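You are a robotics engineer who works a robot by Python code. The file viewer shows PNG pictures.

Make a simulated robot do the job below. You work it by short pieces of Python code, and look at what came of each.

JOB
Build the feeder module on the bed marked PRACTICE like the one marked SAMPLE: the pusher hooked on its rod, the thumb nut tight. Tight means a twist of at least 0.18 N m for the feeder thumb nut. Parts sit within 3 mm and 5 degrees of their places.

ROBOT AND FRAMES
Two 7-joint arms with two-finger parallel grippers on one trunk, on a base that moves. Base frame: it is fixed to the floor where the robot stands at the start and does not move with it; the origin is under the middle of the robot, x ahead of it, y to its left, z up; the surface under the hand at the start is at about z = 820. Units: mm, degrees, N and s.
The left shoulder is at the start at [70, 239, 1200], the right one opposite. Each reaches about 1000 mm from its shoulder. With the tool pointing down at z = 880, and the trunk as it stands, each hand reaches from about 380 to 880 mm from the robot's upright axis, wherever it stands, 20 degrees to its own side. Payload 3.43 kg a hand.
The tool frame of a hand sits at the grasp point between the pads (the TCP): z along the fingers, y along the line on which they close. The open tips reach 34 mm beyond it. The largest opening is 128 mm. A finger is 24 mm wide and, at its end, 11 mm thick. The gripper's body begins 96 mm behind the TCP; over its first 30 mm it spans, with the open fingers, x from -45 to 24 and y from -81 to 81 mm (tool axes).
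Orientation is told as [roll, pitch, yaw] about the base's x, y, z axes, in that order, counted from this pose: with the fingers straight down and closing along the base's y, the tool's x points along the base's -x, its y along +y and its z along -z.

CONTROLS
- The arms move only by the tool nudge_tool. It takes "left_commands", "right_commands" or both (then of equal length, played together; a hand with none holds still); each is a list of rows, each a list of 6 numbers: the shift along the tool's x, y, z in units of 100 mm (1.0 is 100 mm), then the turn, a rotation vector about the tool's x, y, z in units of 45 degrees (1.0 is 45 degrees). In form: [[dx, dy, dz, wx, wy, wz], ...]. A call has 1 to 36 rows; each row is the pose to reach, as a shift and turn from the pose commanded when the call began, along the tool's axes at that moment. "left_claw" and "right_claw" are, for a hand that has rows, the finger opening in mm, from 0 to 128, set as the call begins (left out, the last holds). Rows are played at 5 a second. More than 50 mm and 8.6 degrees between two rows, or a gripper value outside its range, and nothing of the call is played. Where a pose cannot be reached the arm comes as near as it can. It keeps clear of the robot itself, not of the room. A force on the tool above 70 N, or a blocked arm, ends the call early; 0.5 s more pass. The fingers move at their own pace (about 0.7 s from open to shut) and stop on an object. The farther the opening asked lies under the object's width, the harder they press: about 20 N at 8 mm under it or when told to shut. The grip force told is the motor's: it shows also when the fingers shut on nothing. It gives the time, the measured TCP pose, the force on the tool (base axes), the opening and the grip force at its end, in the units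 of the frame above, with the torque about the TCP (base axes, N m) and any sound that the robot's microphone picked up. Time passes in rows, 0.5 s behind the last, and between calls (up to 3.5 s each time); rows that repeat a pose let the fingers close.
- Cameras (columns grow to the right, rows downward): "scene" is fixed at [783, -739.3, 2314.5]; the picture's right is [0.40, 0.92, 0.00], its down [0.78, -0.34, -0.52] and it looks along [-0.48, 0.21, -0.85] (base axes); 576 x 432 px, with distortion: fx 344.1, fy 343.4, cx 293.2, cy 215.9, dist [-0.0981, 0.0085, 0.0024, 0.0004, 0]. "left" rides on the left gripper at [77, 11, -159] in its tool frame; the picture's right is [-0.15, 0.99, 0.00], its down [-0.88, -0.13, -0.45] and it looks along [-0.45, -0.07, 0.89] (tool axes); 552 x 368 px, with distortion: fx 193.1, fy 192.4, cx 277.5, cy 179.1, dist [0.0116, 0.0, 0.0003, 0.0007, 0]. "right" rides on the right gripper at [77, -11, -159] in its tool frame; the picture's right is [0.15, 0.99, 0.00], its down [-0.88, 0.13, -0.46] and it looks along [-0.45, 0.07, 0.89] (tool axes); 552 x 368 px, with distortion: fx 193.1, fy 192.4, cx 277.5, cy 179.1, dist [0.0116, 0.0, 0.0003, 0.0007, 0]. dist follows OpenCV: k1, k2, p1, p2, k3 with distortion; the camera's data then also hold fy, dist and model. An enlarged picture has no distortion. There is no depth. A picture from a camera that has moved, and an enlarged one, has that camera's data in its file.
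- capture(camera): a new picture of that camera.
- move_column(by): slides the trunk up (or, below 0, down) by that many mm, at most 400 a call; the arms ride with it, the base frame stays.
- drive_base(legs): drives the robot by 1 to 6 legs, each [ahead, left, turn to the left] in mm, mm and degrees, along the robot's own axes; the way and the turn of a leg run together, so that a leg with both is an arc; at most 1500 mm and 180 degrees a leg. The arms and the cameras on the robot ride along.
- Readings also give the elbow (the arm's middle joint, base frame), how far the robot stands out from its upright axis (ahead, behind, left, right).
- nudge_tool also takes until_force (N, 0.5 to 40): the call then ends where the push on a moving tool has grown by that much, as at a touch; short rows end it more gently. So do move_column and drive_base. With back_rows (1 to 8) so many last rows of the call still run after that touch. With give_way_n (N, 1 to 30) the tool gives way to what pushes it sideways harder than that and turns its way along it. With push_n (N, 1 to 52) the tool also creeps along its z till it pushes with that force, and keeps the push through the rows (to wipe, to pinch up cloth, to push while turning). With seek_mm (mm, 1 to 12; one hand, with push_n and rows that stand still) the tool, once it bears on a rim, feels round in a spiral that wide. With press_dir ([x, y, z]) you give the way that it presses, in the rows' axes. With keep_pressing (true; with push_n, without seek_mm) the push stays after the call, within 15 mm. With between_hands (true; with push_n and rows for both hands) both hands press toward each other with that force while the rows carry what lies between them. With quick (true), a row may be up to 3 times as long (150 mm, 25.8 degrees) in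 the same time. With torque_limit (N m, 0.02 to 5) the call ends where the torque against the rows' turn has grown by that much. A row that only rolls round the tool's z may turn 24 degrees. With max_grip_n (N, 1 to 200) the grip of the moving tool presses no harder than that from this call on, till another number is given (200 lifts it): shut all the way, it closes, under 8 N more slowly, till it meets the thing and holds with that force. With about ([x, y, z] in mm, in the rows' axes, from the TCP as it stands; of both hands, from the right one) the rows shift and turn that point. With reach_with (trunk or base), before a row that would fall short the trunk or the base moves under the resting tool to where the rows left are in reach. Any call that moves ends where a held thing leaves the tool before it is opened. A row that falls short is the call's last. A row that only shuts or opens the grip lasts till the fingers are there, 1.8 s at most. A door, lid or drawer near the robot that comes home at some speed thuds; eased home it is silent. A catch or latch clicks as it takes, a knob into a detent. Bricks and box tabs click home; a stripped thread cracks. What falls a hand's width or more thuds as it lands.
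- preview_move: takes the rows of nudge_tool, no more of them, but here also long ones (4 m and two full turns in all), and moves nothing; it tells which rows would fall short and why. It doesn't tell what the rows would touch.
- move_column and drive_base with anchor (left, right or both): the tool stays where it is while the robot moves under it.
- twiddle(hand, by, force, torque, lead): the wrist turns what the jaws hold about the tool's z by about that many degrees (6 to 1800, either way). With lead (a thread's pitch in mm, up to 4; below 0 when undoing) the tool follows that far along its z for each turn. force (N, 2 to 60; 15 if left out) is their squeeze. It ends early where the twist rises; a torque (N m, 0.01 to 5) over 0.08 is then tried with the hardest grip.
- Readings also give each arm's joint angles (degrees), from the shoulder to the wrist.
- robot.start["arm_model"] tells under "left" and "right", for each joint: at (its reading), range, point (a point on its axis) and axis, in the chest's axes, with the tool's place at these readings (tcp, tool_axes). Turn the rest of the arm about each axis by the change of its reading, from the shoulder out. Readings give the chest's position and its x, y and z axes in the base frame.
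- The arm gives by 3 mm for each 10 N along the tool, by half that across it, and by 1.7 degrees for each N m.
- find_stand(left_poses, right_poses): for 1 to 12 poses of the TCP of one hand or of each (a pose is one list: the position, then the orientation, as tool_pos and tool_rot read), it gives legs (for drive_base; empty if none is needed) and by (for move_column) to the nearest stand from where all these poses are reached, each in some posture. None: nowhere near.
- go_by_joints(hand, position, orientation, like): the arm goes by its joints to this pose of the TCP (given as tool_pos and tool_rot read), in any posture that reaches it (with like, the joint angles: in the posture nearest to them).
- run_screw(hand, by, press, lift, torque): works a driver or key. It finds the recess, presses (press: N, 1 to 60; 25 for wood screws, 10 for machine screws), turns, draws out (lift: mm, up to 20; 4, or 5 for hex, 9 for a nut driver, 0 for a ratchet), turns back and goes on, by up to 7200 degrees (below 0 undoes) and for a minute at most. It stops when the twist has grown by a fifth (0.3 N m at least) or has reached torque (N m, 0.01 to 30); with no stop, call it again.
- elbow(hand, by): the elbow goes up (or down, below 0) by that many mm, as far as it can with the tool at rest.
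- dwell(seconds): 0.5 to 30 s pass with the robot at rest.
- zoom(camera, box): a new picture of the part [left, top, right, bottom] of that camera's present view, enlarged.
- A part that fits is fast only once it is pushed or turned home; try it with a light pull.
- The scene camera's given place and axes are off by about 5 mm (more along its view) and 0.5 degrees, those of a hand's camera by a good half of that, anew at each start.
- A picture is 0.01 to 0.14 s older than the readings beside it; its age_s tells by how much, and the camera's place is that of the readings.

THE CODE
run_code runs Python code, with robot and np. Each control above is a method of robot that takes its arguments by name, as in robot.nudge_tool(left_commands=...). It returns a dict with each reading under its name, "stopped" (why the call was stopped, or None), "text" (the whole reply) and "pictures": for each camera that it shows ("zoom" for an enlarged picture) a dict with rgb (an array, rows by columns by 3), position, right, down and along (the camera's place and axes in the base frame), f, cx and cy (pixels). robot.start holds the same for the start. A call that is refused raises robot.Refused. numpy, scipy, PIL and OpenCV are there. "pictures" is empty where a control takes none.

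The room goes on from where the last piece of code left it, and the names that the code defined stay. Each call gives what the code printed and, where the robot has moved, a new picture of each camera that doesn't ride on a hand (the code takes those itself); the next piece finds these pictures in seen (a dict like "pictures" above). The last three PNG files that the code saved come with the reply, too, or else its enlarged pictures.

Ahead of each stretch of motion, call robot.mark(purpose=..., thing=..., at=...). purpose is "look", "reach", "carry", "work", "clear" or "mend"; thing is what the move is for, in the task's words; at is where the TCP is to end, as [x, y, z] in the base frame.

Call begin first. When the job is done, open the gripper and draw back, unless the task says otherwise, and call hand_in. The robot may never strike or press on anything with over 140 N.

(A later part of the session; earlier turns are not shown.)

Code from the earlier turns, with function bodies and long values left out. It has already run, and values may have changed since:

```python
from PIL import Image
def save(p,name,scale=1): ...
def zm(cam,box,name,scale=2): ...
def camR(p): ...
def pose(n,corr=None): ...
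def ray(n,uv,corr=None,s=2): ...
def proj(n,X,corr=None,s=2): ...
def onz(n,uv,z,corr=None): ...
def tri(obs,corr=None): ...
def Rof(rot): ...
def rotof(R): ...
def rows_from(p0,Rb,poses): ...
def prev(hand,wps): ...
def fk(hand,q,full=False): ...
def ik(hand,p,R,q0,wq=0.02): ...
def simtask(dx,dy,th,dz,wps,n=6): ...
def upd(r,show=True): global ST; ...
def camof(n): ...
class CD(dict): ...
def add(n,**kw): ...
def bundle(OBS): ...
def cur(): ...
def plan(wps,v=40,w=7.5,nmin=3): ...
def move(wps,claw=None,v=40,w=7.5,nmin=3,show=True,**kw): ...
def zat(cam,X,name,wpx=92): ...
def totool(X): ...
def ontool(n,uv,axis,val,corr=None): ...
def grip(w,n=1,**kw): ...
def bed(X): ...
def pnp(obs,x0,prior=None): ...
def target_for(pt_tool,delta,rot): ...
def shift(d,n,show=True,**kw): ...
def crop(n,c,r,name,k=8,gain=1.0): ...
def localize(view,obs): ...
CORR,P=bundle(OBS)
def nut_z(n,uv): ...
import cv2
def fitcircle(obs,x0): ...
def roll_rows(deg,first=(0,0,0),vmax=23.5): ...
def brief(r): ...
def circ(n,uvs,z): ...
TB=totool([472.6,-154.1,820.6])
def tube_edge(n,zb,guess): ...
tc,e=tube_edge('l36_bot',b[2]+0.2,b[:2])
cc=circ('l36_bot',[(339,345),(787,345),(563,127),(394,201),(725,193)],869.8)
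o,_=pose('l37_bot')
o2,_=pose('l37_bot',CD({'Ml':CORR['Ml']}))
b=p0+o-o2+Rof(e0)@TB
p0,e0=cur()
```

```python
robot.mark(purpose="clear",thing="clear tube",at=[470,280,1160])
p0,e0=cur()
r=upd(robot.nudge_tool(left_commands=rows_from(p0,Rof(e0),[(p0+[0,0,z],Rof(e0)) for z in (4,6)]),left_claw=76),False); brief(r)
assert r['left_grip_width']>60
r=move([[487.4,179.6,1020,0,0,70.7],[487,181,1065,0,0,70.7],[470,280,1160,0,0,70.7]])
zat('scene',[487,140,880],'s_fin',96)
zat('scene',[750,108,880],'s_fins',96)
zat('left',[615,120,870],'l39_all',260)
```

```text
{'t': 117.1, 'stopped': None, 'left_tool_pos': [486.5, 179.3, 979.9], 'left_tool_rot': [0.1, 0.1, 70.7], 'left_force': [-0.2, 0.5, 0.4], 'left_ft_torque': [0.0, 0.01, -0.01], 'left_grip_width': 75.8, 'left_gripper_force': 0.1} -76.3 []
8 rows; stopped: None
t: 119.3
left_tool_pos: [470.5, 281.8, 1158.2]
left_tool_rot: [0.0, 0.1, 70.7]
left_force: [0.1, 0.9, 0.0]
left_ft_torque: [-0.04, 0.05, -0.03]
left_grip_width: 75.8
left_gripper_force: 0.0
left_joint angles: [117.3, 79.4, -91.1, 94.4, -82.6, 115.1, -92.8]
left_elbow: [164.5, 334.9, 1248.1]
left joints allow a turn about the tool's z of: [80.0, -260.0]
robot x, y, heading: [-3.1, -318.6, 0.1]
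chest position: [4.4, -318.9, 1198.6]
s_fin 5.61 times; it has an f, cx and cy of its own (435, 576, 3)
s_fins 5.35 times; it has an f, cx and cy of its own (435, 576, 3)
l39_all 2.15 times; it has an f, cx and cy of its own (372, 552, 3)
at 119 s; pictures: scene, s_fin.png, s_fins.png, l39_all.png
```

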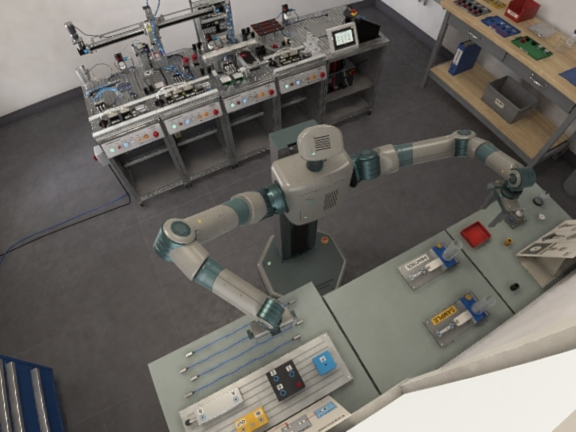

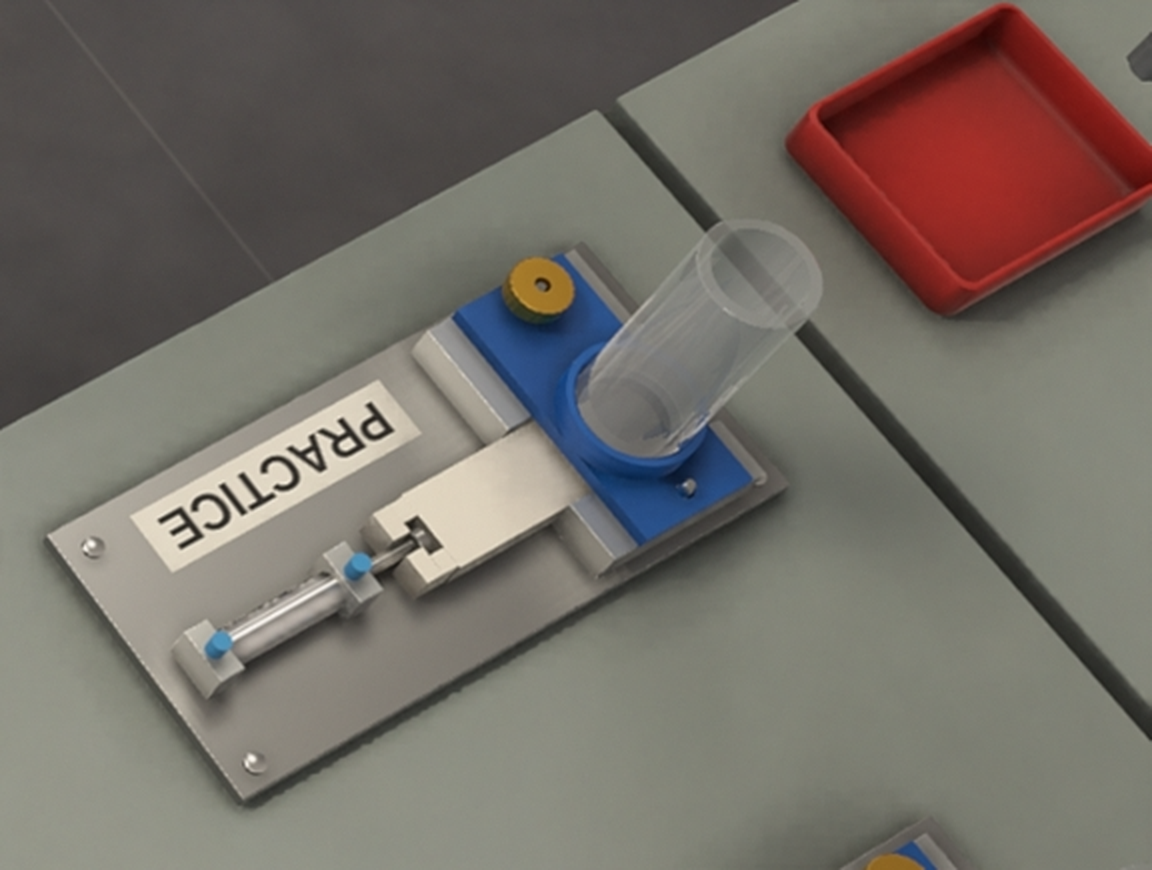

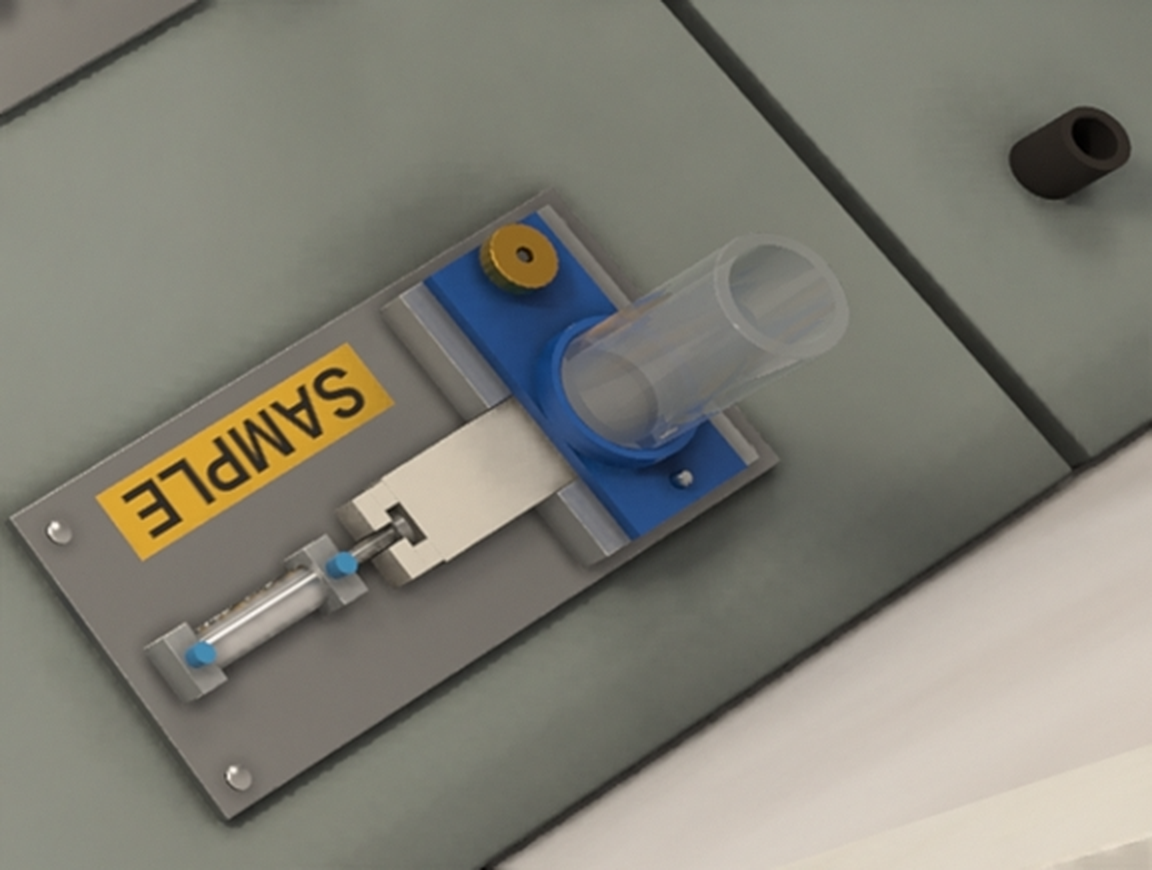

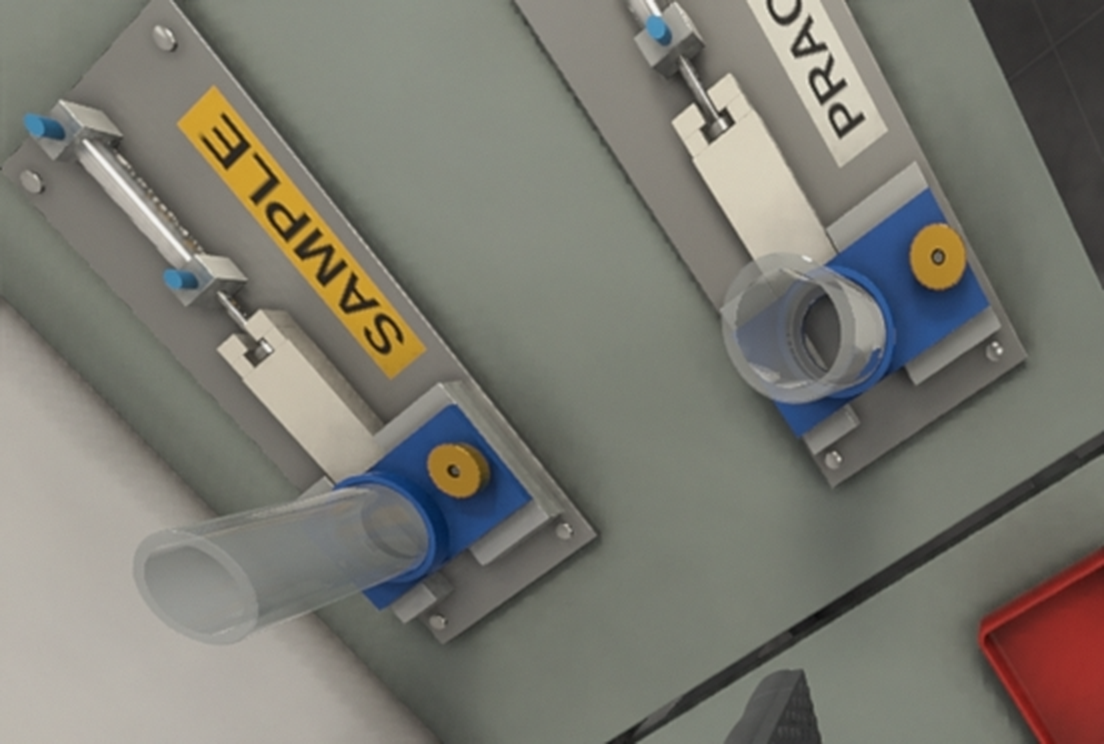

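```python
localize('l39',[('l39_all','p_lab3',(840,167)),('l39_all','p_lab4',(888,131)),('l39_all','s_lab3',(389,379)),('l39_all','s_lab4',(427,349)),('l39_all','s_scr1',(164,38)),('l39_all','s_scr2',(31,181)),('l39_all','p_A4',(1001,325)),('l39_all','p_A1',(916,161))])
off=(P['s_lab3']+P['s_lab4']-P['p_lab3']-P['p_lab4'])/2
pairs={'tube top':([('s_fin',(760,275)),('l39_all',(803,328))],[('s_fins',(782,296)),('l39_all',(196,586))]),
'nut':([('s_fin',(543,284)),('l39_all',(938,257))],[('s_fins',(525,254)),('l39_all',(453,471))]),
'holder':([('s_fin',(459,312)),('l39_all',(929,187))],[('s_fins',(429,279)),('l39_all',(454,404))]),
'holder far':([('s_fin',(753,482)),('l39_all',(797,437))],[('s_fins',(747,464)),('l39_all',(379,610))]),
'pusher':([('s_fin',(427,586)),('l39_all',(672,121))],[('s_fins',(412,579)),('l39_all',(217,348))])}
for k,(a,b) in pairs.items(): print(k,tri(a)[0],'vs sample',tri(a)[0]+off-tri(b)[0])
```

```text
view [ 0.36 -0.34 -0.19  0.11  0.05  0.11] 1.7778716869868276
tube top [485.07 182.12 985.08] vs sample [-0.91  3.08 -5.34]
nut [428.62 175.46 875.  ] vs sample [ 0.45  0.08 -1.14]
holder [419.43 147.78 855.84] vs sample [1.03 0.39 2.99]
holder far [531.64 210.3  855.56] vs sample [ 2.3   0.39 -2.74]
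pusher [511.59  69.11 844.49] vs sample [ 1.25 -0.35 -1.63]
at 119 s; pictures: none, as the robot has not moved
```

```python
zat('left',[478,165,920],'l39_tube',110)
zat('left',[749,148,985],'l39_stube',92)
def overlay(n,circles,out,box=None,k=1):
    im=np.array(Image.open(n+'.png')).astype(float); im=np.clip((im-60)*2.0,0,255).astype('uint8').copy()
    for c,rad in circles:
        th=np.radians(np.arange(0,360,10)); X=np.array(c)+np.stack([rad*np.cos(th),rad*np.sin(th),0*th],1)
        for u in proj(n,X): cv2.circle(im,(int(round(u[0])),int(round(u[1]))),1,(255,0,0),-1)
    I=Image.fromarray(im)
    if box: I=I.crop(box); I=I.resize((I.width*k,I.height*k),Image.BICUBIC)
    I.save(out); return I
C=np.array([487.1,179.4,989.2])
overlay('l39_tube',[(C,23.3),([487.1,179.4,869.8],28)],'o1.png')
overlay('l39_stube',[(C+off,23.3)],'o2.png')
a=overlay('s_fin',[(C,23.3)],'o3.png',(670,190,850,370),3); b=overlay('s_fins',[(C+off,23.3)],'o3.png',(692,206,872,386),3)
Image.fromarray(np.hstack([a,b])).save('o3.png')
```

```text
l39_tube 5.03 times; it has an f, cx and cy of its own (372, 552, 3)
l39_stube 6.11 times; it has an f, cx and cy of its own (372, 552, 3)
at 119 s; pictures: o1.png, o2.png, o3.png
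```

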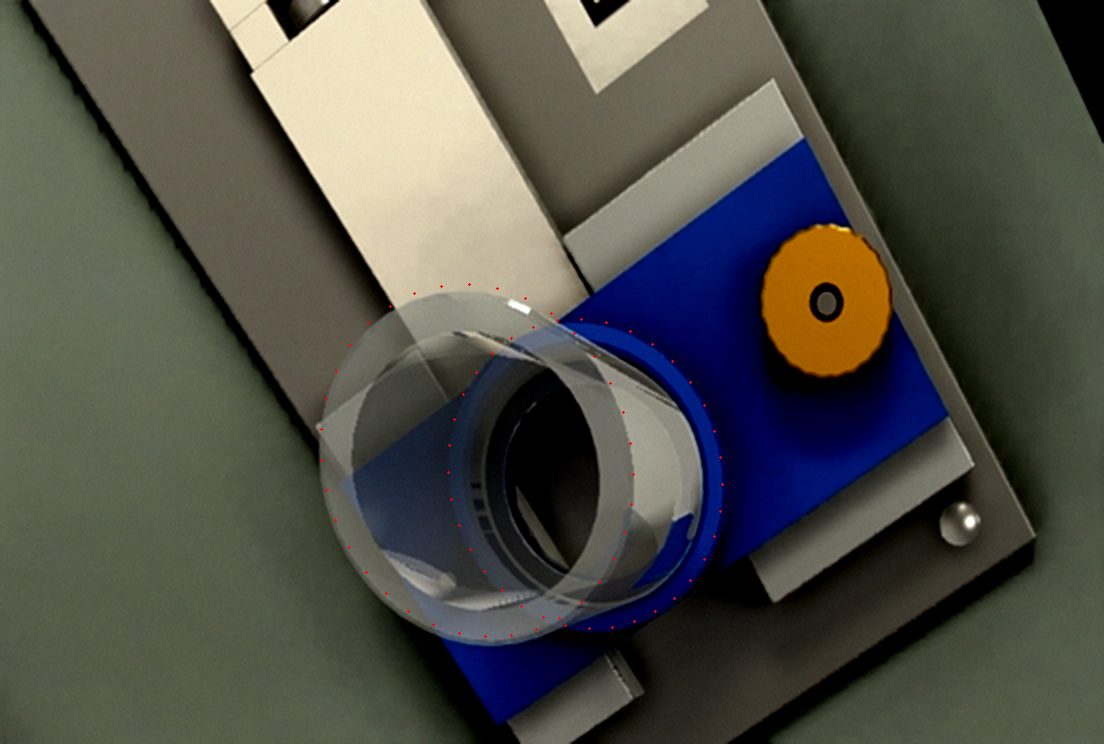

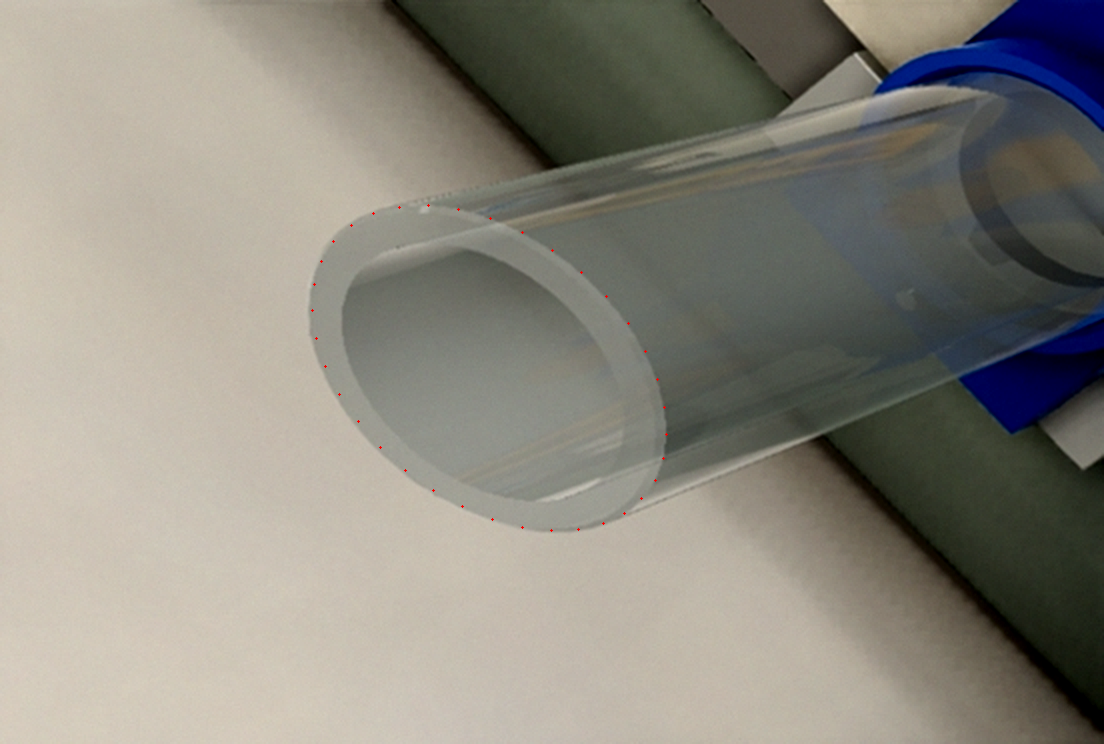

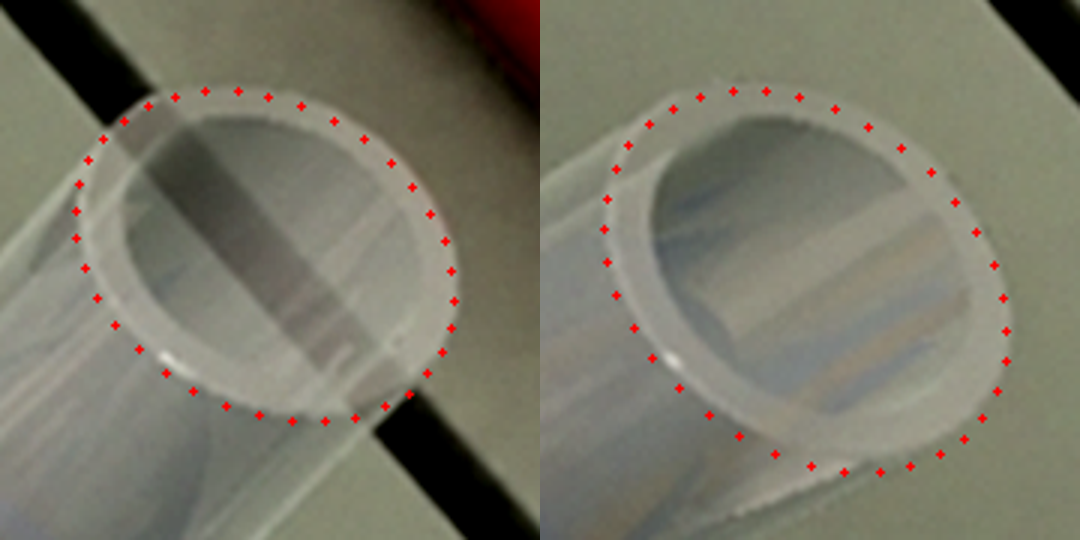

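Request:
hand_in()

```text
Handed in.
```

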